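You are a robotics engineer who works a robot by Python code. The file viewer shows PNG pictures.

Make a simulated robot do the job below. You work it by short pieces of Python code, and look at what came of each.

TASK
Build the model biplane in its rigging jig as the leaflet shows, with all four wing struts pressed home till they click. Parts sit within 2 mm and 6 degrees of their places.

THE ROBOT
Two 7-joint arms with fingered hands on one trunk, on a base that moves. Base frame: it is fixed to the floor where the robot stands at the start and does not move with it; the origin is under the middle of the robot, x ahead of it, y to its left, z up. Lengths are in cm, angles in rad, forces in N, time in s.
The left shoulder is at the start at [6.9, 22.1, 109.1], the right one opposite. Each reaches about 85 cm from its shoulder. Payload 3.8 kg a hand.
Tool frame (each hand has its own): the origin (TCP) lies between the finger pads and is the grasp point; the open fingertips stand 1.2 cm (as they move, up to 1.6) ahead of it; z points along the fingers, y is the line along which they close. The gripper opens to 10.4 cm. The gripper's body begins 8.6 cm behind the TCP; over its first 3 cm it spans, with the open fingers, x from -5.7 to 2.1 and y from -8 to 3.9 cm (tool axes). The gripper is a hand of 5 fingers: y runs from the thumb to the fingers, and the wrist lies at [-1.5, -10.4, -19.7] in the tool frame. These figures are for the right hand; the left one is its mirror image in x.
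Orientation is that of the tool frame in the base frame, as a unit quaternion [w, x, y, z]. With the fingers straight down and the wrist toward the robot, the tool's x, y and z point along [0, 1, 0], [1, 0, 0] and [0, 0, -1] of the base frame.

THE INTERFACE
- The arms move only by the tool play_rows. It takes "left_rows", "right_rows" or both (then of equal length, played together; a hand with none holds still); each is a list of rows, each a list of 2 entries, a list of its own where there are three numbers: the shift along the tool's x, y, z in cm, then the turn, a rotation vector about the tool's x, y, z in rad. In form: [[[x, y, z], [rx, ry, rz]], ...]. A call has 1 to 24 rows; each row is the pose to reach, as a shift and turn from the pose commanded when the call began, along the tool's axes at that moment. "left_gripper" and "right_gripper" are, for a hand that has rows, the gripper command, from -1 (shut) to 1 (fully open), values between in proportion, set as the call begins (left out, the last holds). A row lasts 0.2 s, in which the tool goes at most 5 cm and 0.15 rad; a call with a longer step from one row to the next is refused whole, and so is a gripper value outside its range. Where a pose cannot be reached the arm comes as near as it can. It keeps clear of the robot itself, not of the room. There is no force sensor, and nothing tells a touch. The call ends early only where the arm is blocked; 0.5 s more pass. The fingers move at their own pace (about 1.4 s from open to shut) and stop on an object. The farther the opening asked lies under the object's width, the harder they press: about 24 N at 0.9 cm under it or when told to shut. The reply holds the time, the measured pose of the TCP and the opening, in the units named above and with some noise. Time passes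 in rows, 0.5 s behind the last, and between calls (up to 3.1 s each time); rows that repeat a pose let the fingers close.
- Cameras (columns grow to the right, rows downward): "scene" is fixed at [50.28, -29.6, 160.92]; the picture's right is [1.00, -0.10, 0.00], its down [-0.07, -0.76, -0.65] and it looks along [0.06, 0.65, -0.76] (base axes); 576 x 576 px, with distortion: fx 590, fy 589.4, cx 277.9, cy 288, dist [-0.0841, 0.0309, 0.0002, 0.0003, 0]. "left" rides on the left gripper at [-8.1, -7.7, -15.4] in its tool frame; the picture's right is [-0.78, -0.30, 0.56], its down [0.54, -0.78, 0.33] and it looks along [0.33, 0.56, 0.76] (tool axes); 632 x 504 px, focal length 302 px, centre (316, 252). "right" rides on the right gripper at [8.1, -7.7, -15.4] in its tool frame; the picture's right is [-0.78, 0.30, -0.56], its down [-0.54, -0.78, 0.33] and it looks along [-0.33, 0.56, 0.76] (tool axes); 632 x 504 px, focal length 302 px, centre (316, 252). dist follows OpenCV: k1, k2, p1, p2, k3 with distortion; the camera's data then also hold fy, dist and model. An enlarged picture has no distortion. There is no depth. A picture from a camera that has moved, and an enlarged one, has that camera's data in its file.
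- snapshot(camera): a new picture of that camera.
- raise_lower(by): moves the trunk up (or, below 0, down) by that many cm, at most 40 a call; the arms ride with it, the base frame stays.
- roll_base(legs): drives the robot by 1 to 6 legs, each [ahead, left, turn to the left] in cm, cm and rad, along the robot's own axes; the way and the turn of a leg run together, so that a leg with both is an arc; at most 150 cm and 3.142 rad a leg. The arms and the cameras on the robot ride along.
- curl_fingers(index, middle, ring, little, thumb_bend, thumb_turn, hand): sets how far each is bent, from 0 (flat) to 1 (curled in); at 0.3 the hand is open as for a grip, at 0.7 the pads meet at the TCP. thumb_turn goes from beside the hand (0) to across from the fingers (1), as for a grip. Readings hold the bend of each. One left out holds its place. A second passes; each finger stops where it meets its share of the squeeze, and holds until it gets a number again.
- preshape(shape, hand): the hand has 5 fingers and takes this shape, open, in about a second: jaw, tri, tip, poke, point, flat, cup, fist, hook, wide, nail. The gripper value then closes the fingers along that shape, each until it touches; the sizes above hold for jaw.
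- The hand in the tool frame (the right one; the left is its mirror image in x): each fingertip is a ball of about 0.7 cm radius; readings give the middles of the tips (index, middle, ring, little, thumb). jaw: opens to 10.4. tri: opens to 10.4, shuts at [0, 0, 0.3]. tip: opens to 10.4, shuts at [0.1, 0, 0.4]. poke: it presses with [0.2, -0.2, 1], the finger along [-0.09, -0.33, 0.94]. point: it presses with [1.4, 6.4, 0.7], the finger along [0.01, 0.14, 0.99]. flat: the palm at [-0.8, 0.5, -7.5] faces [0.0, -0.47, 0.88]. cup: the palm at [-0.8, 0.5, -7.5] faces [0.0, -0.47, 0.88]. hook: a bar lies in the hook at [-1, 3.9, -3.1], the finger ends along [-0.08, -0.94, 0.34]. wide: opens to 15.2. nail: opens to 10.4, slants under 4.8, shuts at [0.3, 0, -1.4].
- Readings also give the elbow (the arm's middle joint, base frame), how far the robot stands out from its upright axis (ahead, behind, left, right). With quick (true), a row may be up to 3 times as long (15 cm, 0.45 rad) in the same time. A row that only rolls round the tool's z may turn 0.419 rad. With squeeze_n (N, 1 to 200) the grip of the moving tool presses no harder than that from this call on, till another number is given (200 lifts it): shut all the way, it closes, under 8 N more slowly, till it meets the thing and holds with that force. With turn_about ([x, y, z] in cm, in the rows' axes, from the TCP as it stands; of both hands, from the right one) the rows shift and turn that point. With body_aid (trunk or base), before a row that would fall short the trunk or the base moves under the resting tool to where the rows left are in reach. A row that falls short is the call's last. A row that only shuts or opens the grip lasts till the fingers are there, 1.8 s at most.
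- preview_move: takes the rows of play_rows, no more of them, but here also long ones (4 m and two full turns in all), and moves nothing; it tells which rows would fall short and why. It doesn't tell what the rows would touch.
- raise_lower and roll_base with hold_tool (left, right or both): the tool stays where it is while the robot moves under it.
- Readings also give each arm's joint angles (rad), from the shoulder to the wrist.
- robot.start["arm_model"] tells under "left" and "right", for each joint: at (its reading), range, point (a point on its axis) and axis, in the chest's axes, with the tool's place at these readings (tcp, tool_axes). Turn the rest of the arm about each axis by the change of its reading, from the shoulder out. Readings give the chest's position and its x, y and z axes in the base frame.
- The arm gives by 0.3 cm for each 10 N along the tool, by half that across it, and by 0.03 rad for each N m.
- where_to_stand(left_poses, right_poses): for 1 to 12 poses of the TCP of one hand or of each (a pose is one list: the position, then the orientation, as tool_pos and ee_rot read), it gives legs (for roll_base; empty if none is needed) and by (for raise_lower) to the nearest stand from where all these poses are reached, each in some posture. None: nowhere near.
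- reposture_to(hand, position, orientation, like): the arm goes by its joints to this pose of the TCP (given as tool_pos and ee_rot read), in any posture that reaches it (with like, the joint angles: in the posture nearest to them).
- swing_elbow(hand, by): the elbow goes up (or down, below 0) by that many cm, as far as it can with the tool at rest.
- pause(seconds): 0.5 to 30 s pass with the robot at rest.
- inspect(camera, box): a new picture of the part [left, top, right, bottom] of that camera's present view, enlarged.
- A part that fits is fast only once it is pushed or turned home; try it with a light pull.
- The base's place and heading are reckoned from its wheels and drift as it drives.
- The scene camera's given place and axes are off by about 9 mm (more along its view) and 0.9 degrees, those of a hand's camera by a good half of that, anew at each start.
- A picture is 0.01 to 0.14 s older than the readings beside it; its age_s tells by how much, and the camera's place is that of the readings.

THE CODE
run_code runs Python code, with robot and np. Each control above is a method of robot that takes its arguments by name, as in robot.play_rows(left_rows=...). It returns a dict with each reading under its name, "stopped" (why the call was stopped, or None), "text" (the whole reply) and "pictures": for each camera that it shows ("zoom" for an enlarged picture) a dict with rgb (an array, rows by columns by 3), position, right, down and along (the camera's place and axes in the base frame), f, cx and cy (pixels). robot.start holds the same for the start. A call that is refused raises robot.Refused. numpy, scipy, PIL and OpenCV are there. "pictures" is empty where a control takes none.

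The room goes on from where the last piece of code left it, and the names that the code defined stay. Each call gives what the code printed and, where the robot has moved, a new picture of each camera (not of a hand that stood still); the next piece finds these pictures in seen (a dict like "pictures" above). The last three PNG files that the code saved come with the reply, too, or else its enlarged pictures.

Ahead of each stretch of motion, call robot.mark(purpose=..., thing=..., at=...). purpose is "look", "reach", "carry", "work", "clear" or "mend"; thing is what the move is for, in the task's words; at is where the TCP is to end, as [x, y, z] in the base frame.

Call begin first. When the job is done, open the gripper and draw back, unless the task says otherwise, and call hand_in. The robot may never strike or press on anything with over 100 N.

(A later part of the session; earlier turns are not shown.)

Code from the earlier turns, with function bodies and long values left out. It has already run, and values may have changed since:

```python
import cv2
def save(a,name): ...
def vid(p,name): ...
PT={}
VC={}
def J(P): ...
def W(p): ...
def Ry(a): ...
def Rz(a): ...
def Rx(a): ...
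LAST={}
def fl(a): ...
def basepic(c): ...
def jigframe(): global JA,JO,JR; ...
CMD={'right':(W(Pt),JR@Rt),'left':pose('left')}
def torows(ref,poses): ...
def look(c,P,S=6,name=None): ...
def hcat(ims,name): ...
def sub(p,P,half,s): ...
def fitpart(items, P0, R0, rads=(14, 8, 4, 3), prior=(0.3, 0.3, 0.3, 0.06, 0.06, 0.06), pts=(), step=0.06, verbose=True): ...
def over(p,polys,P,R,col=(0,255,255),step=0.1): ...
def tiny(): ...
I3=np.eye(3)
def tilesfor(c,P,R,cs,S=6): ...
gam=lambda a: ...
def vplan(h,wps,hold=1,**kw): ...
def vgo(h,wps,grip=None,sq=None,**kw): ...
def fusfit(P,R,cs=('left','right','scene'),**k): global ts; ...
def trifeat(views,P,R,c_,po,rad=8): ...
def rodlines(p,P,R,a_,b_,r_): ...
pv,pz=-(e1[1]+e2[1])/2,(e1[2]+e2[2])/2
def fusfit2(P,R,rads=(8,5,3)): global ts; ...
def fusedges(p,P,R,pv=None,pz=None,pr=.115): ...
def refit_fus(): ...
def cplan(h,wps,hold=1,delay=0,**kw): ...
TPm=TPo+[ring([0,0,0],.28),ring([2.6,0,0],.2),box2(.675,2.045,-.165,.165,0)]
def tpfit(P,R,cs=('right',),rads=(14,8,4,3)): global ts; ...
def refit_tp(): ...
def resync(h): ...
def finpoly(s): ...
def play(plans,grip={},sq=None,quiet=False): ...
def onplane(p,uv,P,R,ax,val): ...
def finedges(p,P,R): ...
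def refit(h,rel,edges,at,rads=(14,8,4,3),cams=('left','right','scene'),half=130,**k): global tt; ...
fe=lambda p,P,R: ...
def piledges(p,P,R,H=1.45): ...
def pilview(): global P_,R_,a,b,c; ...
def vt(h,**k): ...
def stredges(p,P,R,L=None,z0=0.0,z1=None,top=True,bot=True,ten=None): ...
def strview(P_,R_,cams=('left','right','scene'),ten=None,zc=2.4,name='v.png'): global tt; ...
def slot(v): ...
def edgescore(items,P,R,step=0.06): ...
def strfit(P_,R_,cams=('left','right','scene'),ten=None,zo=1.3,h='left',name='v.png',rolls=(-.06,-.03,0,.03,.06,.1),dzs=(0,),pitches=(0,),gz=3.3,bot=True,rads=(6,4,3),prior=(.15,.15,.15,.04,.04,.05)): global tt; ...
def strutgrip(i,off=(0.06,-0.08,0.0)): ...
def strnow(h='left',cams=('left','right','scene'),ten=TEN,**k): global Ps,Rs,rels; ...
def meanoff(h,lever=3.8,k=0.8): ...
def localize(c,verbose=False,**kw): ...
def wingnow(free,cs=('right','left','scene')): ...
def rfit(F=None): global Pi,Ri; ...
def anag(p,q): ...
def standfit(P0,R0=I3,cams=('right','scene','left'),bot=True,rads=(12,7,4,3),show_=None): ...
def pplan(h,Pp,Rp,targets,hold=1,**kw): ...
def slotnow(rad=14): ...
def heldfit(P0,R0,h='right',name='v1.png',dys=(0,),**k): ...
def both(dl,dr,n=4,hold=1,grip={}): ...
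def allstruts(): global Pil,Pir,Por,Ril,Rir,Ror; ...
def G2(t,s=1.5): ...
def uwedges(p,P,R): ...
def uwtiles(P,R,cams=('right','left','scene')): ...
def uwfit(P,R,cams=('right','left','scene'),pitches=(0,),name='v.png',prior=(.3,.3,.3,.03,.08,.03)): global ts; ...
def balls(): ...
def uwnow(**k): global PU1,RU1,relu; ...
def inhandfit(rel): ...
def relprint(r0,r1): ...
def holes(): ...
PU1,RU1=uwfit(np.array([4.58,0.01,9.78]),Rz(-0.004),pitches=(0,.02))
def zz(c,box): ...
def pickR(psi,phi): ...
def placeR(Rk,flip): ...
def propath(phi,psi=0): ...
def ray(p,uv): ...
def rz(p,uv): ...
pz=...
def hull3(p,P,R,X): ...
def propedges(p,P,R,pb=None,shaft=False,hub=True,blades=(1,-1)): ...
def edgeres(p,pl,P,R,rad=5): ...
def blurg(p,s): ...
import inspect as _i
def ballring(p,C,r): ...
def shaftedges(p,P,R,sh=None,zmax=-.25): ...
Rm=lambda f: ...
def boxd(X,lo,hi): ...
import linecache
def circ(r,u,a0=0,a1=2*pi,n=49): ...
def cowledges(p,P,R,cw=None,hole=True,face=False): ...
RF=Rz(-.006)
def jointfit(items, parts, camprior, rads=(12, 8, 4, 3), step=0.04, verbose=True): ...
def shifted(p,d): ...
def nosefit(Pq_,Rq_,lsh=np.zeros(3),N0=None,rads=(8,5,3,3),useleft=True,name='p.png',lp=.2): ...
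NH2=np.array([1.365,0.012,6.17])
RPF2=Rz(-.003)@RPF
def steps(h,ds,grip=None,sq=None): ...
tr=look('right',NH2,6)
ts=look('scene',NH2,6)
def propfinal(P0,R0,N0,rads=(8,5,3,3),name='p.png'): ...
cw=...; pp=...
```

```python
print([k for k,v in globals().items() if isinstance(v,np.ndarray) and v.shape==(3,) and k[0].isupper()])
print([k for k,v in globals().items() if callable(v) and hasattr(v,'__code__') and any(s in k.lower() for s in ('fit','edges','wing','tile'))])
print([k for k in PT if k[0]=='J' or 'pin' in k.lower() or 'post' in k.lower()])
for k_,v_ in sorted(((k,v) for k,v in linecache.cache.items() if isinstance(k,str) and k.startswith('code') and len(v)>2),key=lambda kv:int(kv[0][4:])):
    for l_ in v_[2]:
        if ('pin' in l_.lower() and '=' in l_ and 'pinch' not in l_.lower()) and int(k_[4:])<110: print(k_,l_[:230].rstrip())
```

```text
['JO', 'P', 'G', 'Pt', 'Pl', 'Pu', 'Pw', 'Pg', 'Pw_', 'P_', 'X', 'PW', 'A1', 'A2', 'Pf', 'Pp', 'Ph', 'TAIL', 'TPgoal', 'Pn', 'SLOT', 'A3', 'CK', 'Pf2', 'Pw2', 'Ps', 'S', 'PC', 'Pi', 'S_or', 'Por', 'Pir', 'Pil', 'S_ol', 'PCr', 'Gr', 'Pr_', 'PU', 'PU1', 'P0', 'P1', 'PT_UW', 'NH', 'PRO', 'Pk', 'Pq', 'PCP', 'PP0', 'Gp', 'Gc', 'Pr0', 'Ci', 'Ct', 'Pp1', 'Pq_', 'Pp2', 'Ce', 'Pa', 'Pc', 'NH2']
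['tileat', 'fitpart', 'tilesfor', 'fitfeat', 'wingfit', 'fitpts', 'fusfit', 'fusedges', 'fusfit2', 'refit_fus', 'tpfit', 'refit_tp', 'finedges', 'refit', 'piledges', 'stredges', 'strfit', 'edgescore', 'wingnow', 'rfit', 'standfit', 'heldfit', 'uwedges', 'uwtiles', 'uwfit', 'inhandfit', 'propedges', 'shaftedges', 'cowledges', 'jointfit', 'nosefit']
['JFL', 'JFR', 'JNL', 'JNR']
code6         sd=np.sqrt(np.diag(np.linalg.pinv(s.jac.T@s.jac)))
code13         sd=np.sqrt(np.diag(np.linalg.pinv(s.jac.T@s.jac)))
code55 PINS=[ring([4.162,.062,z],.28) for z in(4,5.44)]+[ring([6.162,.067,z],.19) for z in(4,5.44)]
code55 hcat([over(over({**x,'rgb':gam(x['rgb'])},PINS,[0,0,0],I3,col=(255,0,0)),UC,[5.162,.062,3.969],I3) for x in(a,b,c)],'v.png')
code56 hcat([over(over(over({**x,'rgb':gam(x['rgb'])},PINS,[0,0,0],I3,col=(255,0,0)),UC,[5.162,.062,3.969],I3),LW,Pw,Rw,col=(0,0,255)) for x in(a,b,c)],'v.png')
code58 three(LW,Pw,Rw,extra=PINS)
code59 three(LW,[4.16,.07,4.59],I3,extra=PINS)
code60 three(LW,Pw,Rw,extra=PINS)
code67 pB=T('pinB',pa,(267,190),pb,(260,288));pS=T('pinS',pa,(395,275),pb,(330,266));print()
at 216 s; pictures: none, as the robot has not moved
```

```python
two=('right','scene')
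print('upper wing');PU2,RU2=uwfit(PU1,RU1,cams=two,name='v.png')
print('fuselage');P0f=np.array([4.17,.055,4.545]);R0f=Rz(-.007)
tf=tilesfor('right',P0f,R0f,[[1,0,2.5],[5,0,3],[16,0,2.6]])+tilesfor('scene',P0f,R0f,[[2,0,3],[16,0,2.6]])
Pf3,Rf3=fitpart([(p,fusedges(p,P0f,R0f,pv,pz)) for p in tf],P0f,R0f,rads=(6,4,3),prior=(.1,.1,.1,.01,.01,.01))
print('tailplane');Ptp,Rtp=tpfit(np.array([19.15,-.05,7.57]),I3,cs=two,rads=(8,4,3))
print('fin');P0n=np.array([20.5,-.05,7.57]);tn=[look(c,P0n+[.5,0,1.3],6) for c in two]
Pn3,Rn3=fitpart([(t,finedges(t,P0n,I3)[:2]) for t in tn],P0n,I3,rads=(12,7,4,3),prior=(.2,.2,.2,.05,.05,.05))
print('pilot');P0p=np.array([9.2,0,7.93]);tp_=[look(c,P0p,6) for c in two]
Pp3,Rp3=fitpart([(t,piledges(t,P0p,I3,H=.3)) for t in tp_],P0p,I3,rads=(12,7,4,3),prior=(.2,.2,.2,.05,.05,.05))
hcat([over(over({**t,'rgb':gam(t['rgb'])},finedges(t,Pn3,Rn3)[:2],Pn3,Rn3),TPm,Ptp,Rtp,col=(255,0,255)) for t in tn],'p.png')
hcat([over({**t,'rgb':gam(t['rgb'])},piledges(t,Pp3,Rp3,H=.3),Pp3,Rp3) for t in tp_],'p2.png')
```

```text
upper wing
part at [4.645 0.009 9.768] yaw,pitch,roll [-0.0029 -0.0072  0.0007] sd [0.007 0.025 0.012 0.001 0.03  0.001]
    0.1:0.1 0.2:0.0 0.3:0.2 1.1:0.1 1.2:0.1 1.3:0.2 2.0:0.1 2.1:0.1 3.2:0.2 3.3:0.4 4.0:0.4 4.1:0.1
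Traceback (most recent call last):
  File "code230", line 2, in <module>
    print('upper wing');PU2,RU2=uwfit(PU1,RU1,cams=two,name='v.png')
                                ~~~~~^^^^^^^^^^^^^^^^^^^^^^^^^^^^^^^
  File "code172", line 25, in uwfit
    R0=R@Ry(pt);it=[(t,uwedges(t,P,R0)) for t in ts]
                       ~~~~~~~^^^^^^^^
  File "code172", line 13, in uwedges
    for y in(4.99,10.48): out.append(circ(.27)[0]+[0,s_*y,0])
                                     ~~~~^^^^^
TypeError: circ() missing 1 required positional argument: 'u'
at 216 s; pictures: 5335_zoom.png, 5337_zoom.png, 5338_zoom.png
```

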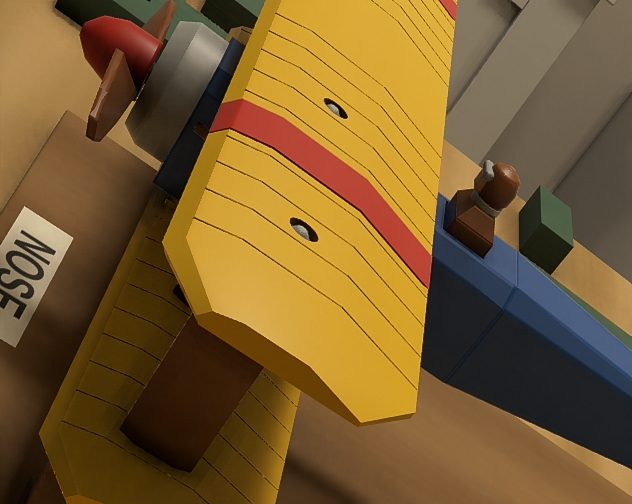

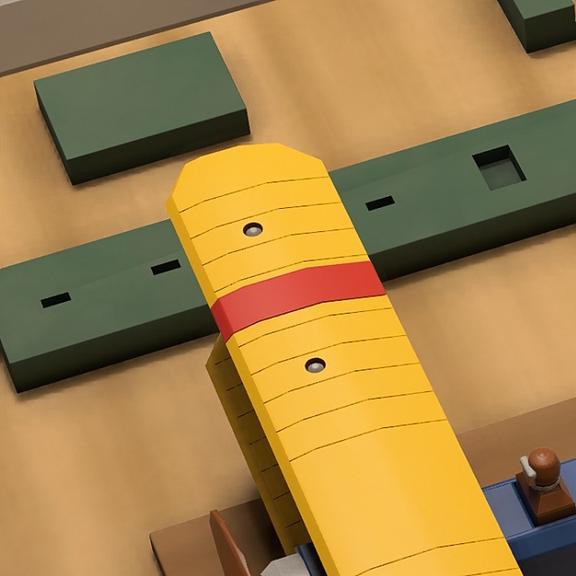

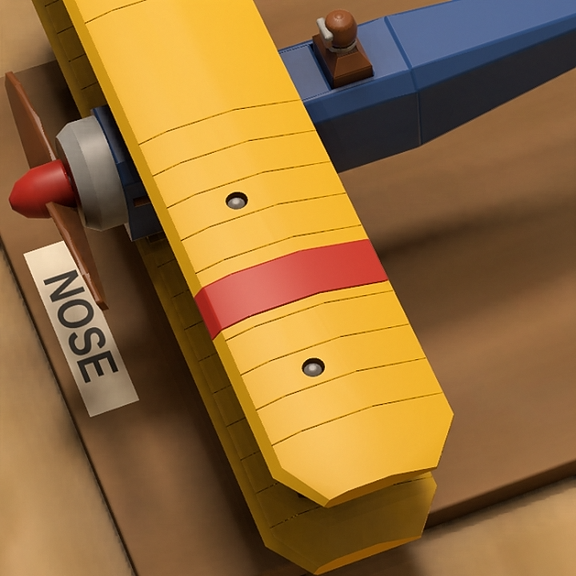

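```python
circU=circ
exec(_i.getsource(cowledges).replace('circ(','circU('))
cands=[]
for k_,v_ in sorted(((k,v) for k,v in linecache.cache.items() if isinstance(k,str) and k.startswith('code') and len(v)>2),key=lambda kv:int(kv[0][4:])):
    if int(k_[4:])>200: continue
    for i,l_ in enumerate(v_[2]):
        if l_.startswith('def circ(') or l_.startswith('circ='):
            j=i+1
            while j<len(v_[2]) and v_[2][j].startswith(' '): j+=1
            cands.append(''.join(v_[2][i:j]))
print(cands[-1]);exec(cands[-1])
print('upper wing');PU2,RU2=uwfit(PU1,RU1,cams=two,name='v.png')
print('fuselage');P0f=np.array([4.17,.055,4.545]);R0f=Rz(-.007)
tf=tilesfor('right',P0f,R0f,[[1,0,2.5],[5,0,3],[16,0,2.6]])+tilesfor('scene',P0f,R0f,[[2,0,3],[16,0,2.6]])
Pf3,Rf3=fitpart([(p,fusedges(p,P0f,R0f,pv,pz)) for p in tf],P0f,R0f,rads=(6,4,3),prior=(.1,.1,.1,.01,.01,.01))
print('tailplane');Ptp,Rtp=tpfit(np.array([19.15,-.05,7.57]),I3,cs=two,rads=(8,4,3))
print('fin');P0n=np.array([20.5,-.05,7.57]);tn=[look(c,P0n+[.5,0,1.3],6) for c in two]
Pn3,Rn3=fitpart([(t,finedges(t,P0n,I3)[:2]) for t in tn],P0n,I3,rads=(12,7,4,3),prior=(.2,.2,.2,.05,.05,.05))
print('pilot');P0p=np.array([9.2,0,7.93]);tp_=[look(c,P0p,6) for c in two]
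Pp3,Rp3=fitpart([(t,piledges(t,P0p,I3,H=.3)) for t in tp_],P0p,I3,rads=(12,7,4,3),prior=(.2,.2,.2,.05,.05,.05))
hcat([over(over({**t,'rgb':gam(t['rgb'])},finedges(t,Pn3,Rn3)[:2],Pn3,Rn3),TPm,Ptp,Rtp,col=(255,0,255)) for t in tn],'p.png')
hcat([over({**t,'rgb':gam(t['rgb'])},piledges(t,Pp3,Rp3,H=.3),Pp3,Rp3) for t in tp_],'p2.png')
```

```text
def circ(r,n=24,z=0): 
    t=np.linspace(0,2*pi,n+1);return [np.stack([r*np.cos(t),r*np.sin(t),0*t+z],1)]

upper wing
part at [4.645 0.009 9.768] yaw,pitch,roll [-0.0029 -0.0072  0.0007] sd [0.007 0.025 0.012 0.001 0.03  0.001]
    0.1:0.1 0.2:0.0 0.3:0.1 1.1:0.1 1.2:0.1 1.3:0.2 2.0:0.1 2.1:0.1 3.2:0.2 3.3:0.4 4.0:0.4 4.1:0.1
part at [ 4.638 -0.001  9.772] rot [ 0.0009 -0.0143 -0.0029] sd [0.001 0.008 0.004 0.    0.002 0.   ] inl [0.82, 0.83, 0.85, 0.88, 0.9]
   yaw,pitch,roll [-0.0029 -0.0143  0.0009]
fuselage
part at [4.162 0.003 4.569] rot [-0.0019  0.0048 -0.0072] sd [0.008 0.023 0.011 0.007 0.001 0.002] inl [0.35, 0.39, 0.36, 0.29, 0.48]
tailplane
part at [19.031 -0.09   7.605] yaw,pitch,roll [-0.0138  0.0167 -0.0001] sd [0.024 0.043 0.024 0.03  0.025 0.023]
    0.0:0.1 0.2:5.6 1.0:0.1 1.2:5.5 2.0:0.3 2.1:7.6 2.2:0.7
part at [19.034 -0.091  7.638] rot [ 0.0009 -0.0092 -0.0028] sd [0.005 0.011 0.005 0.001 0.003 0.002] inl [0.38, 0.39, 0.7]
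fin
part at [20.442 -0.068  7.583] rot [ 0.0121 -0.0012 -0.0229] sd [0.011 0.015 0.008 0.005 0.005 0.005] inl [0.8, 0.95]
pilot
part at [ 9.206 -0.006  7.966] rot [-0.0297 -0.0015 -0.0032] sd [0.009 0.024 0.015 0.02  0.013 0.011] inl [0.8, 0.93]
at 216 s; pictures: v.png, p.png, p2.png
```

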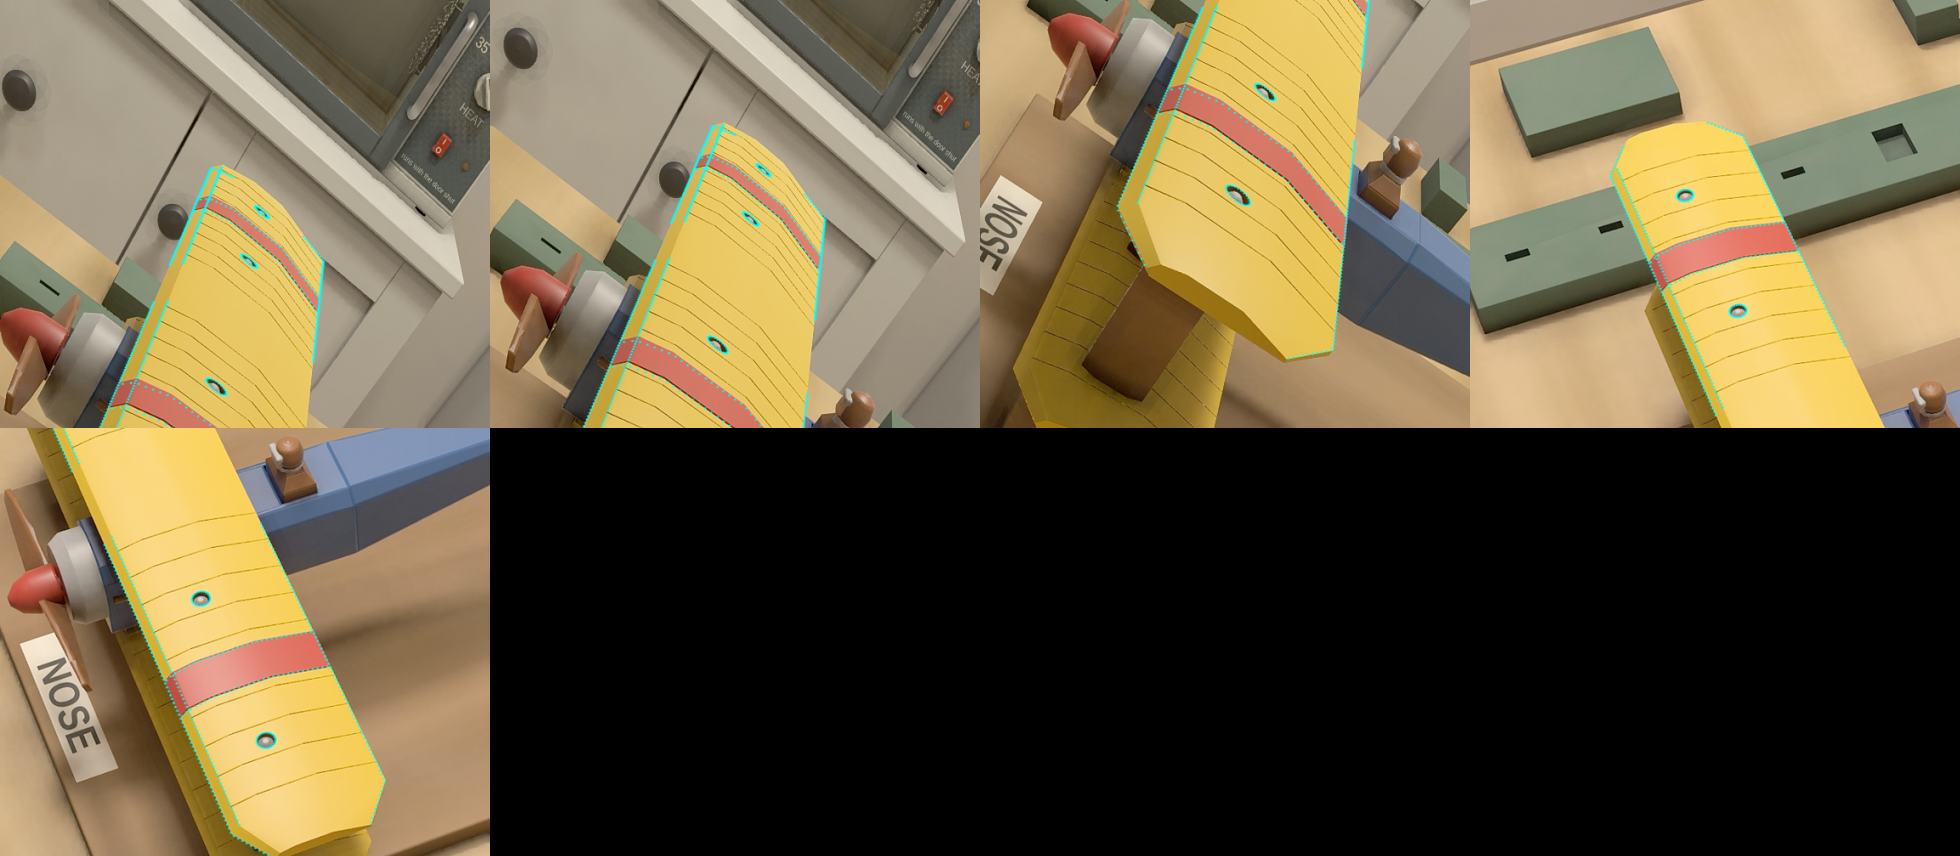

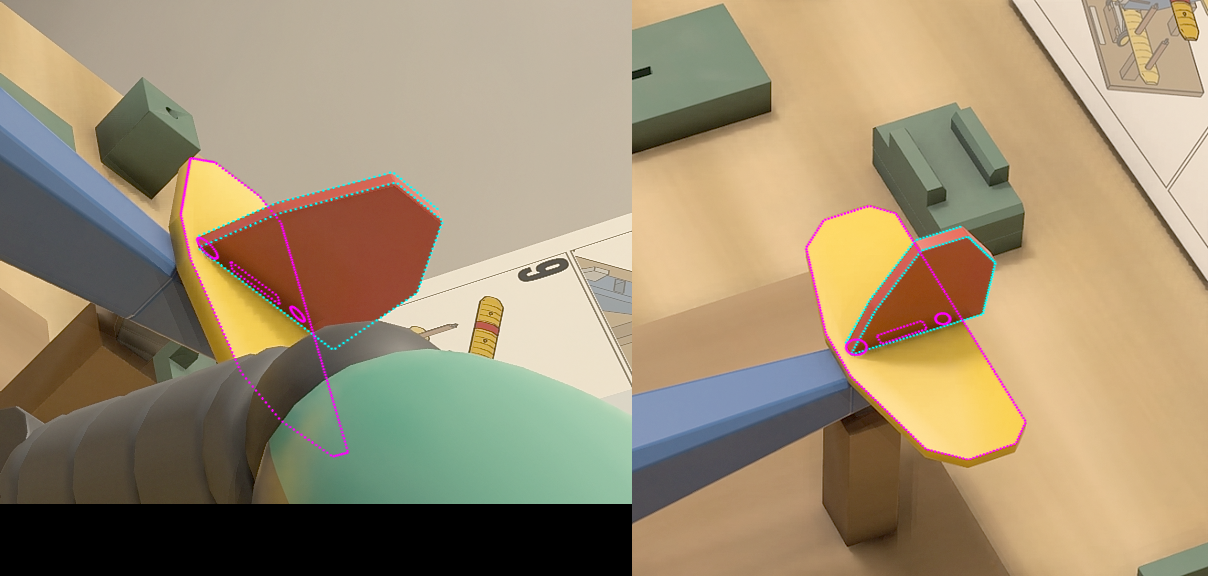

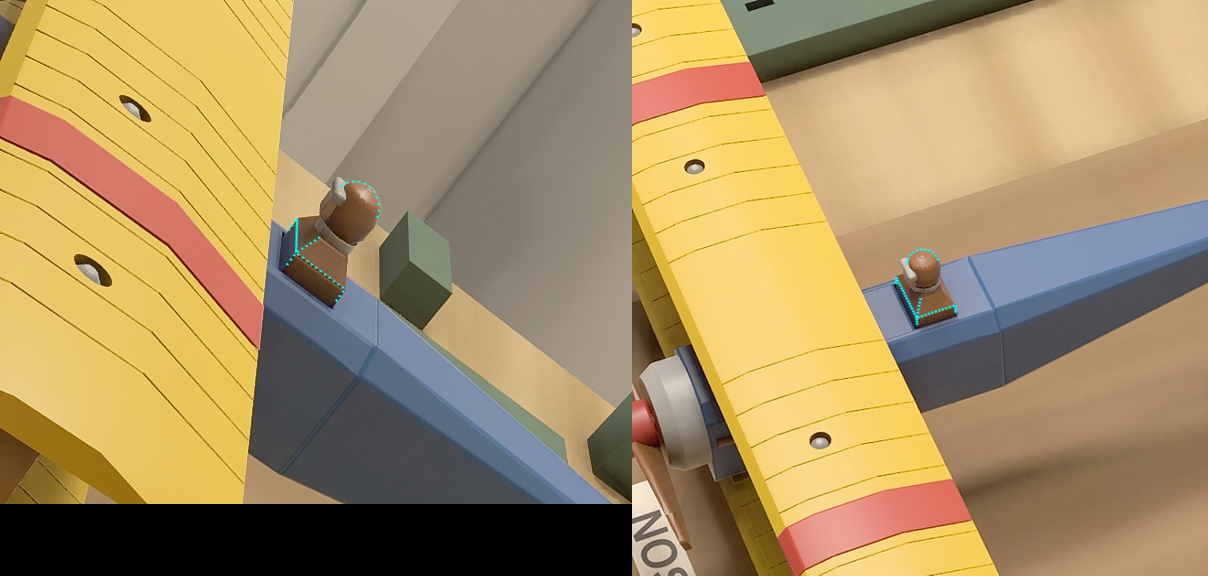

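```python
zs=[robot.inspect(camera='left',box=b)['pictures']['zoom']['rgb'] for b in ([415,215,541,315],[355,255,481,355],[230,320,356,420],[325,330,451,430],[300,280,426,380],[230,200,540,447])]
print([z.shape for z in zs])
zs=[gam(cv2.resize(z,(632,504))) for z in zs]
save(np.vstack([np.hstack(zs[:3]),np.hstack(zs[3:])]),'u.png')
```

```text
[(504, 632, 3), (504, 632, 3), (504, 632, 3), (504, 632, 3), (504, 632, 3), (504, 632, 3)]
at 216 s; pictures: u.png
```

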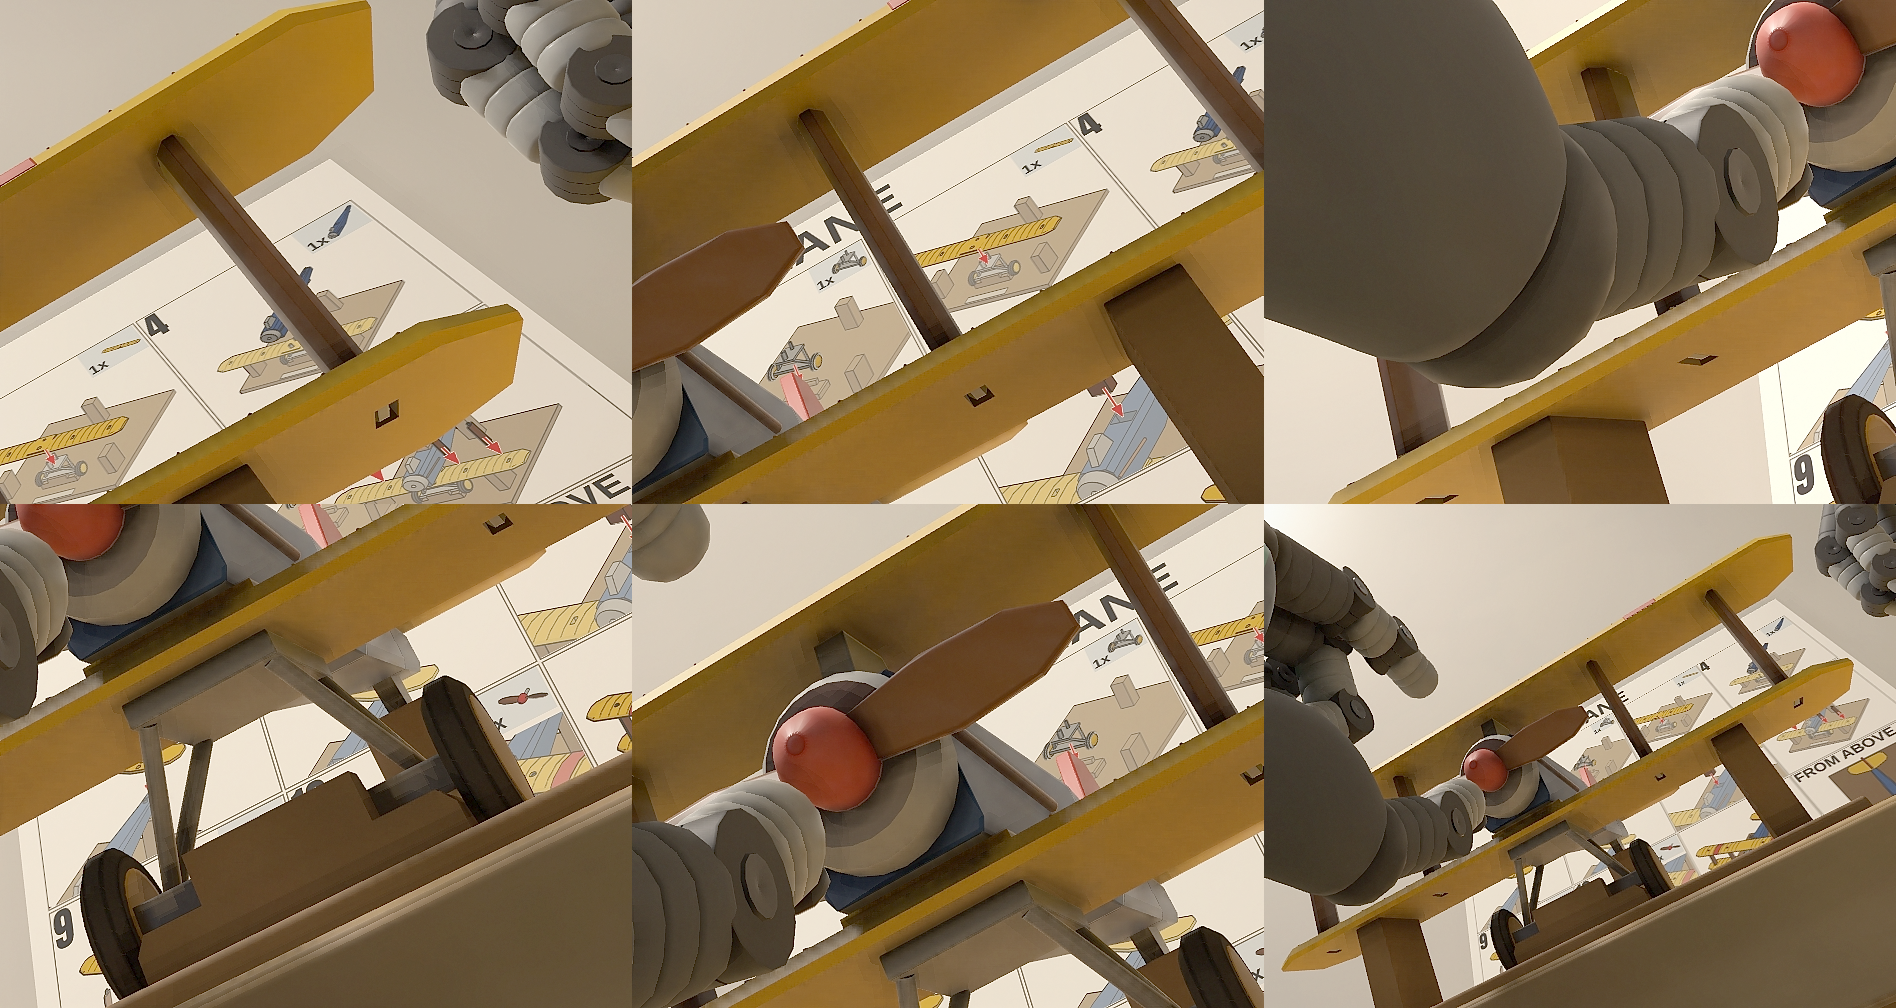

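```python
Pl_,Rl_=J(CMD['left'][0]),JR.T@CMD['left'][1];Pr_,Rr_=J(CMD['right'][0]),JR.T@CMD['right'][1]
endL=Pl_+[-4,1,13];endR=Pr_+[-2,-4,13]
a_=cplan('right',[(endR,Rr_)],n=6,hold=0);b_=cplan('left',[(endL,Ry(.25)@Rl_)],n=6,hold=0)
print(robot.preview_move(left_rows=torows(*b_),right_rows=torows(*a_))['text'])
tiny()
```

```text
left hand would fall short: row 5, 6 (row 5: the arm would meet the robot's body; short by 1.6 cm and 0.035 rad; the last pose is in reach with the trunk moved by 5.0 cm; with body_aid the robot looks for a place from which the rows are in reach)
left fingertips at the last pose, as now bent (base frame): [[34.8, 25.8, 104.2], [29.1, 25.7, 102.7], [28.0, 27.1, 102.6], [27.1, 28.2, 102.7], [33.7, 25.7, 99.7]]
right fingertips at the last pose, as now bent (base frame): [[55.5, 8.3, 102.7], [57.1, 8.6, 102.6], [60.1, 3.7, 107.2], [61.2, 3.7, 107.6], [57.6, 2.4, 100.8]]
at 216 s; pictures: scene, t.png
```

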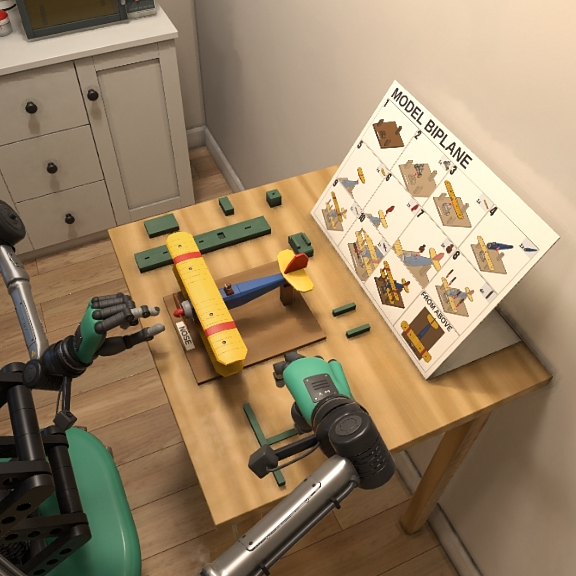

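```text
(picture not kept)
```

```python
for dl,pt in (([-2,0,16],.25),([-2,-2,16],.3),([-2,3,16],.3),([-3,0,14],0),([-2.5,0,16],.5),([-1,0,18],.3)):
    b_=cplan('left',[(Pl_+dl,Ry(pt)@Rl_)],n=7,hold=0)
    print(dl,pt,robot.preview_move(left_rows=torows(*b_))['text'].split('\n')[0][:160])
tiny()
```

```text
[-2, 0, 16] 0.25 left hand would fall short: row 6, 7 (row 6: the arm would meet the robot's body; short by 1.8 cm and 0.035 rad; the last pose is in reach with the trunk moved 
[-2, -2, 16] 0.3 left hand would fall short: row 5, 6, 7 (row 5: the arm would meet the robot's body; short by 0.6 cm and 0.017 rad; the last pose is in reach with the trunk mov
[-2, 3, 16] 0.3 left hand would fall short: row 5, 6, 7 (row 5: joint 4 at its end (1 is at the shoulder); short by 0.9 cm and 0.017 rad; the last pose is in reach with the tru
[-3, 0, 14] 0 every row is in reach
[-2.5, 0, 16] 0.5 left hand would fall short: row 5, 6, 7 (row 5: the arm would meet the robot's body; short by 3.0 cm and 0.087 rad; the last pose is in reach with the trunk mov
[-1, 0, 18] 0.3 left hand would fall short: row 6, 7 (row 6: the arm would meet the robot's body; short by 1.9 cm and 0.035 rad; the last pose is in reach with the trunk moved
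at 216 s; pictures: scene, t.png
```

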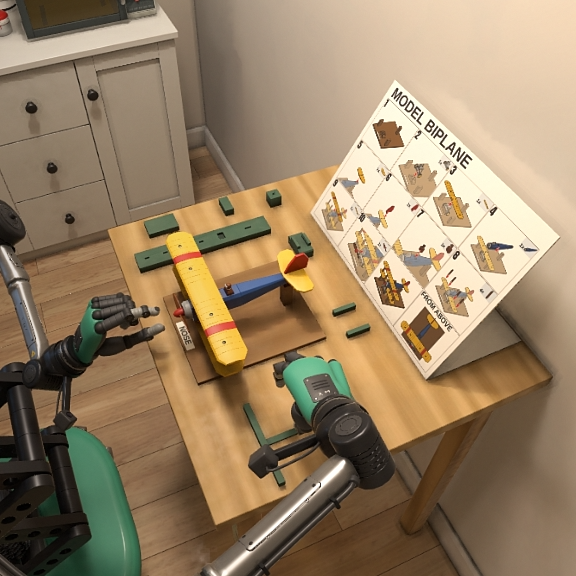

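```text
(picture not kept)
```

```python
endL=Pl_+[-3,0,14]
a_=cplan('right',[(endR,Rr_)],n=6,hold=0);b_=cplan('left',[(endL,Rl_)],n=6,hold=0)
tx=robot.preview_move(left_rows=torows(*b_),right_rows=torows(*a_))['text'];print(tx.split('\n')[0])
if 'every row' in tx:
    robot.mark(purpose='clear',thing='model biplane',at=fl(W(endL)))
    play({'left':b_,'right':a_},{'left':8.0,'right':8.0})
    localize('right')
    pp,cw=propfinal(pp[0],pp[1],cw[0],rads=(5,3,3))
    save(robot.inspect(camera='scene',box=[150,215,340,405])['pictures']['zoom']['rgb'],'final.png')
```

```text
every row is in reach
left J [-6.094 -0.044 20.343] yaw -2.082 z [ 0.9919 -0.1249  0.0224] w 8.23 q [0.686, 0.539, -1.496, 2.393, -1.667, -1.33, 1.337] t 217.3
   rows 6 meas-cmd [-0.027 -0.008 -0.009] [ 0.003   0.0067 -0.0023]
right J [  8.706 -25.532  19.273] yaw 1.4434 z [-0.0003  0.2978 -0.9546] w 7.88 q [1.504, 1.162, -0.953, 1.445, 2.288, -1.527, -1.059] t 217.3
   rows 6 meas-cmd [ 0.206 -0.032 -0.227] [ 0.0024  0.0005 -0.0007]
right located on 22 of 51 rms 0.64; inl [0.65, 0.68, 0.75, 0.64] {'right': array([-0.001, -0.   , -0.   ]), 'scene': array([0.001, 0.   , 0.   ])}
hub [1.45  0.078 6.128] axis [ 0.9987 -0.009   0.051 ] roll -0.0357 | nose [1.503 0.062 6.199] axis [ 1.     -0.0028  0.0055] hub-hole [-0.053  0.016 -0.072]
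at 217 s; pictures: scene, right, left, p.png, final.png
```

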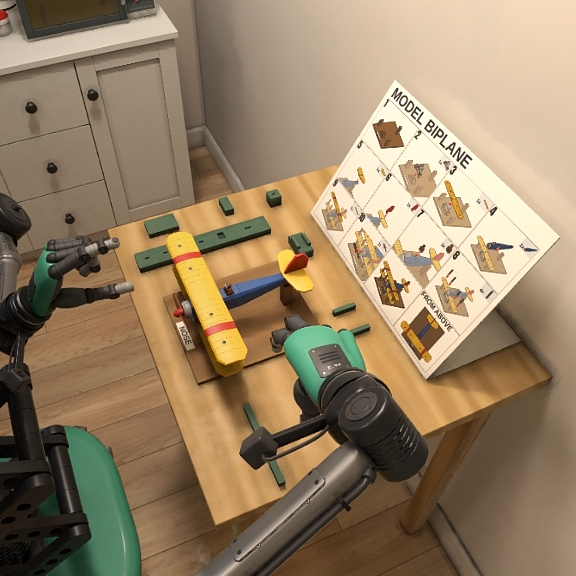

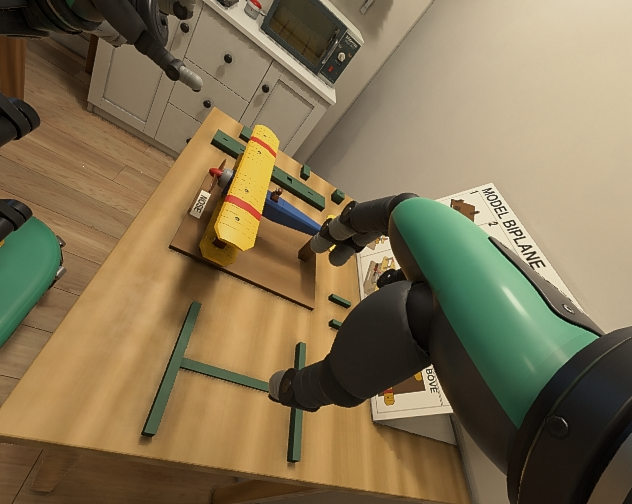

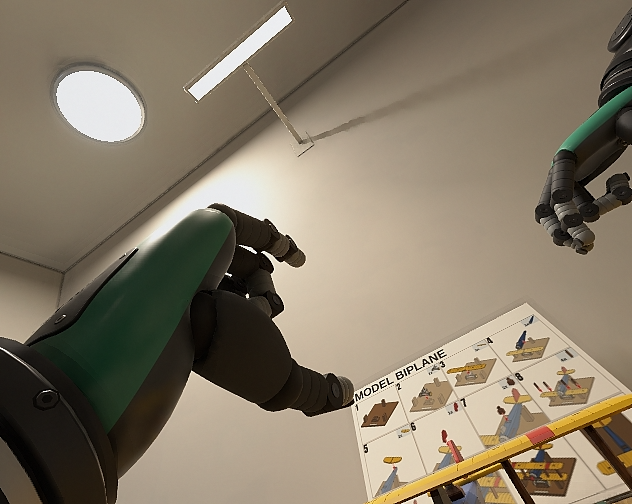

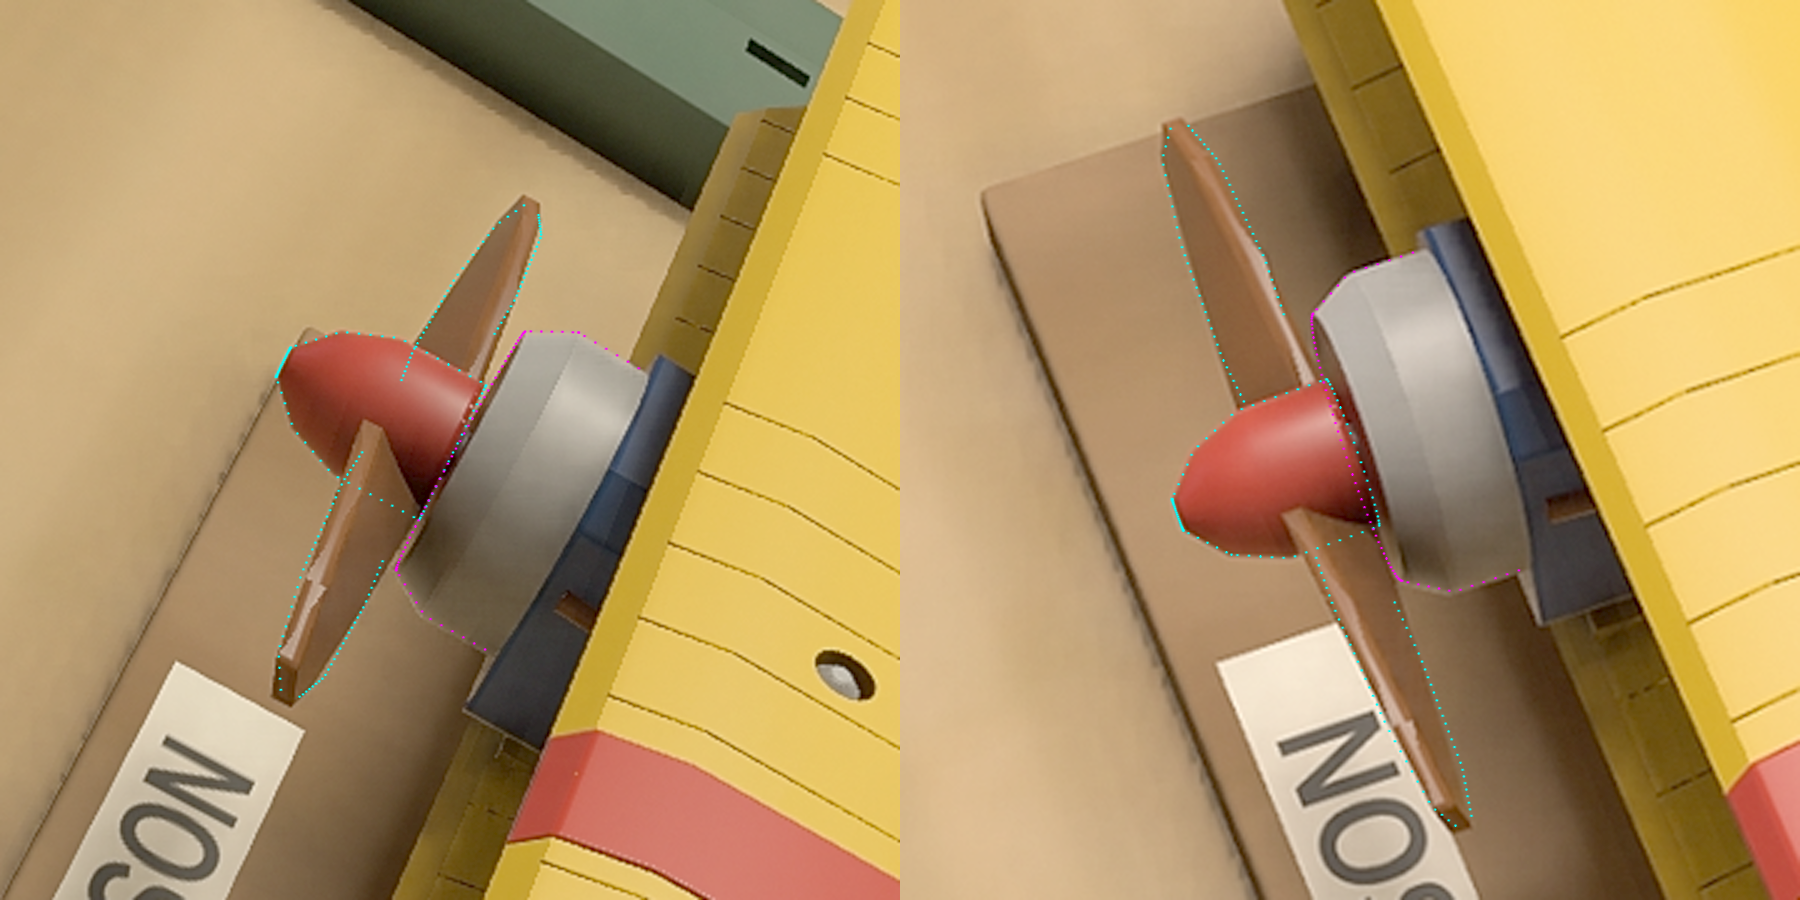

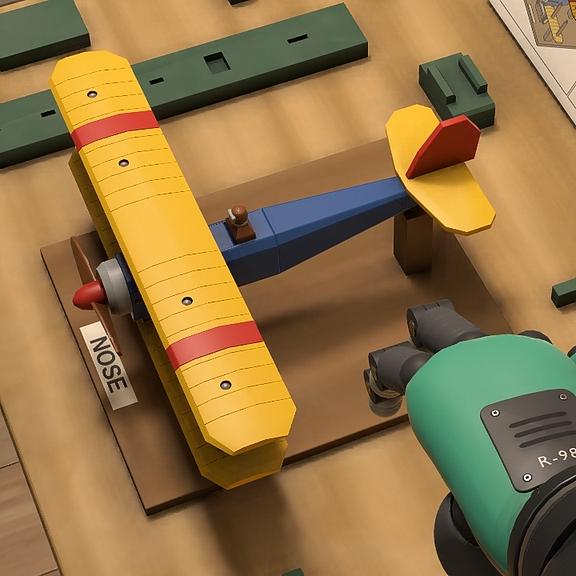

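Request:
hand_in()

```text
Handed in.
```

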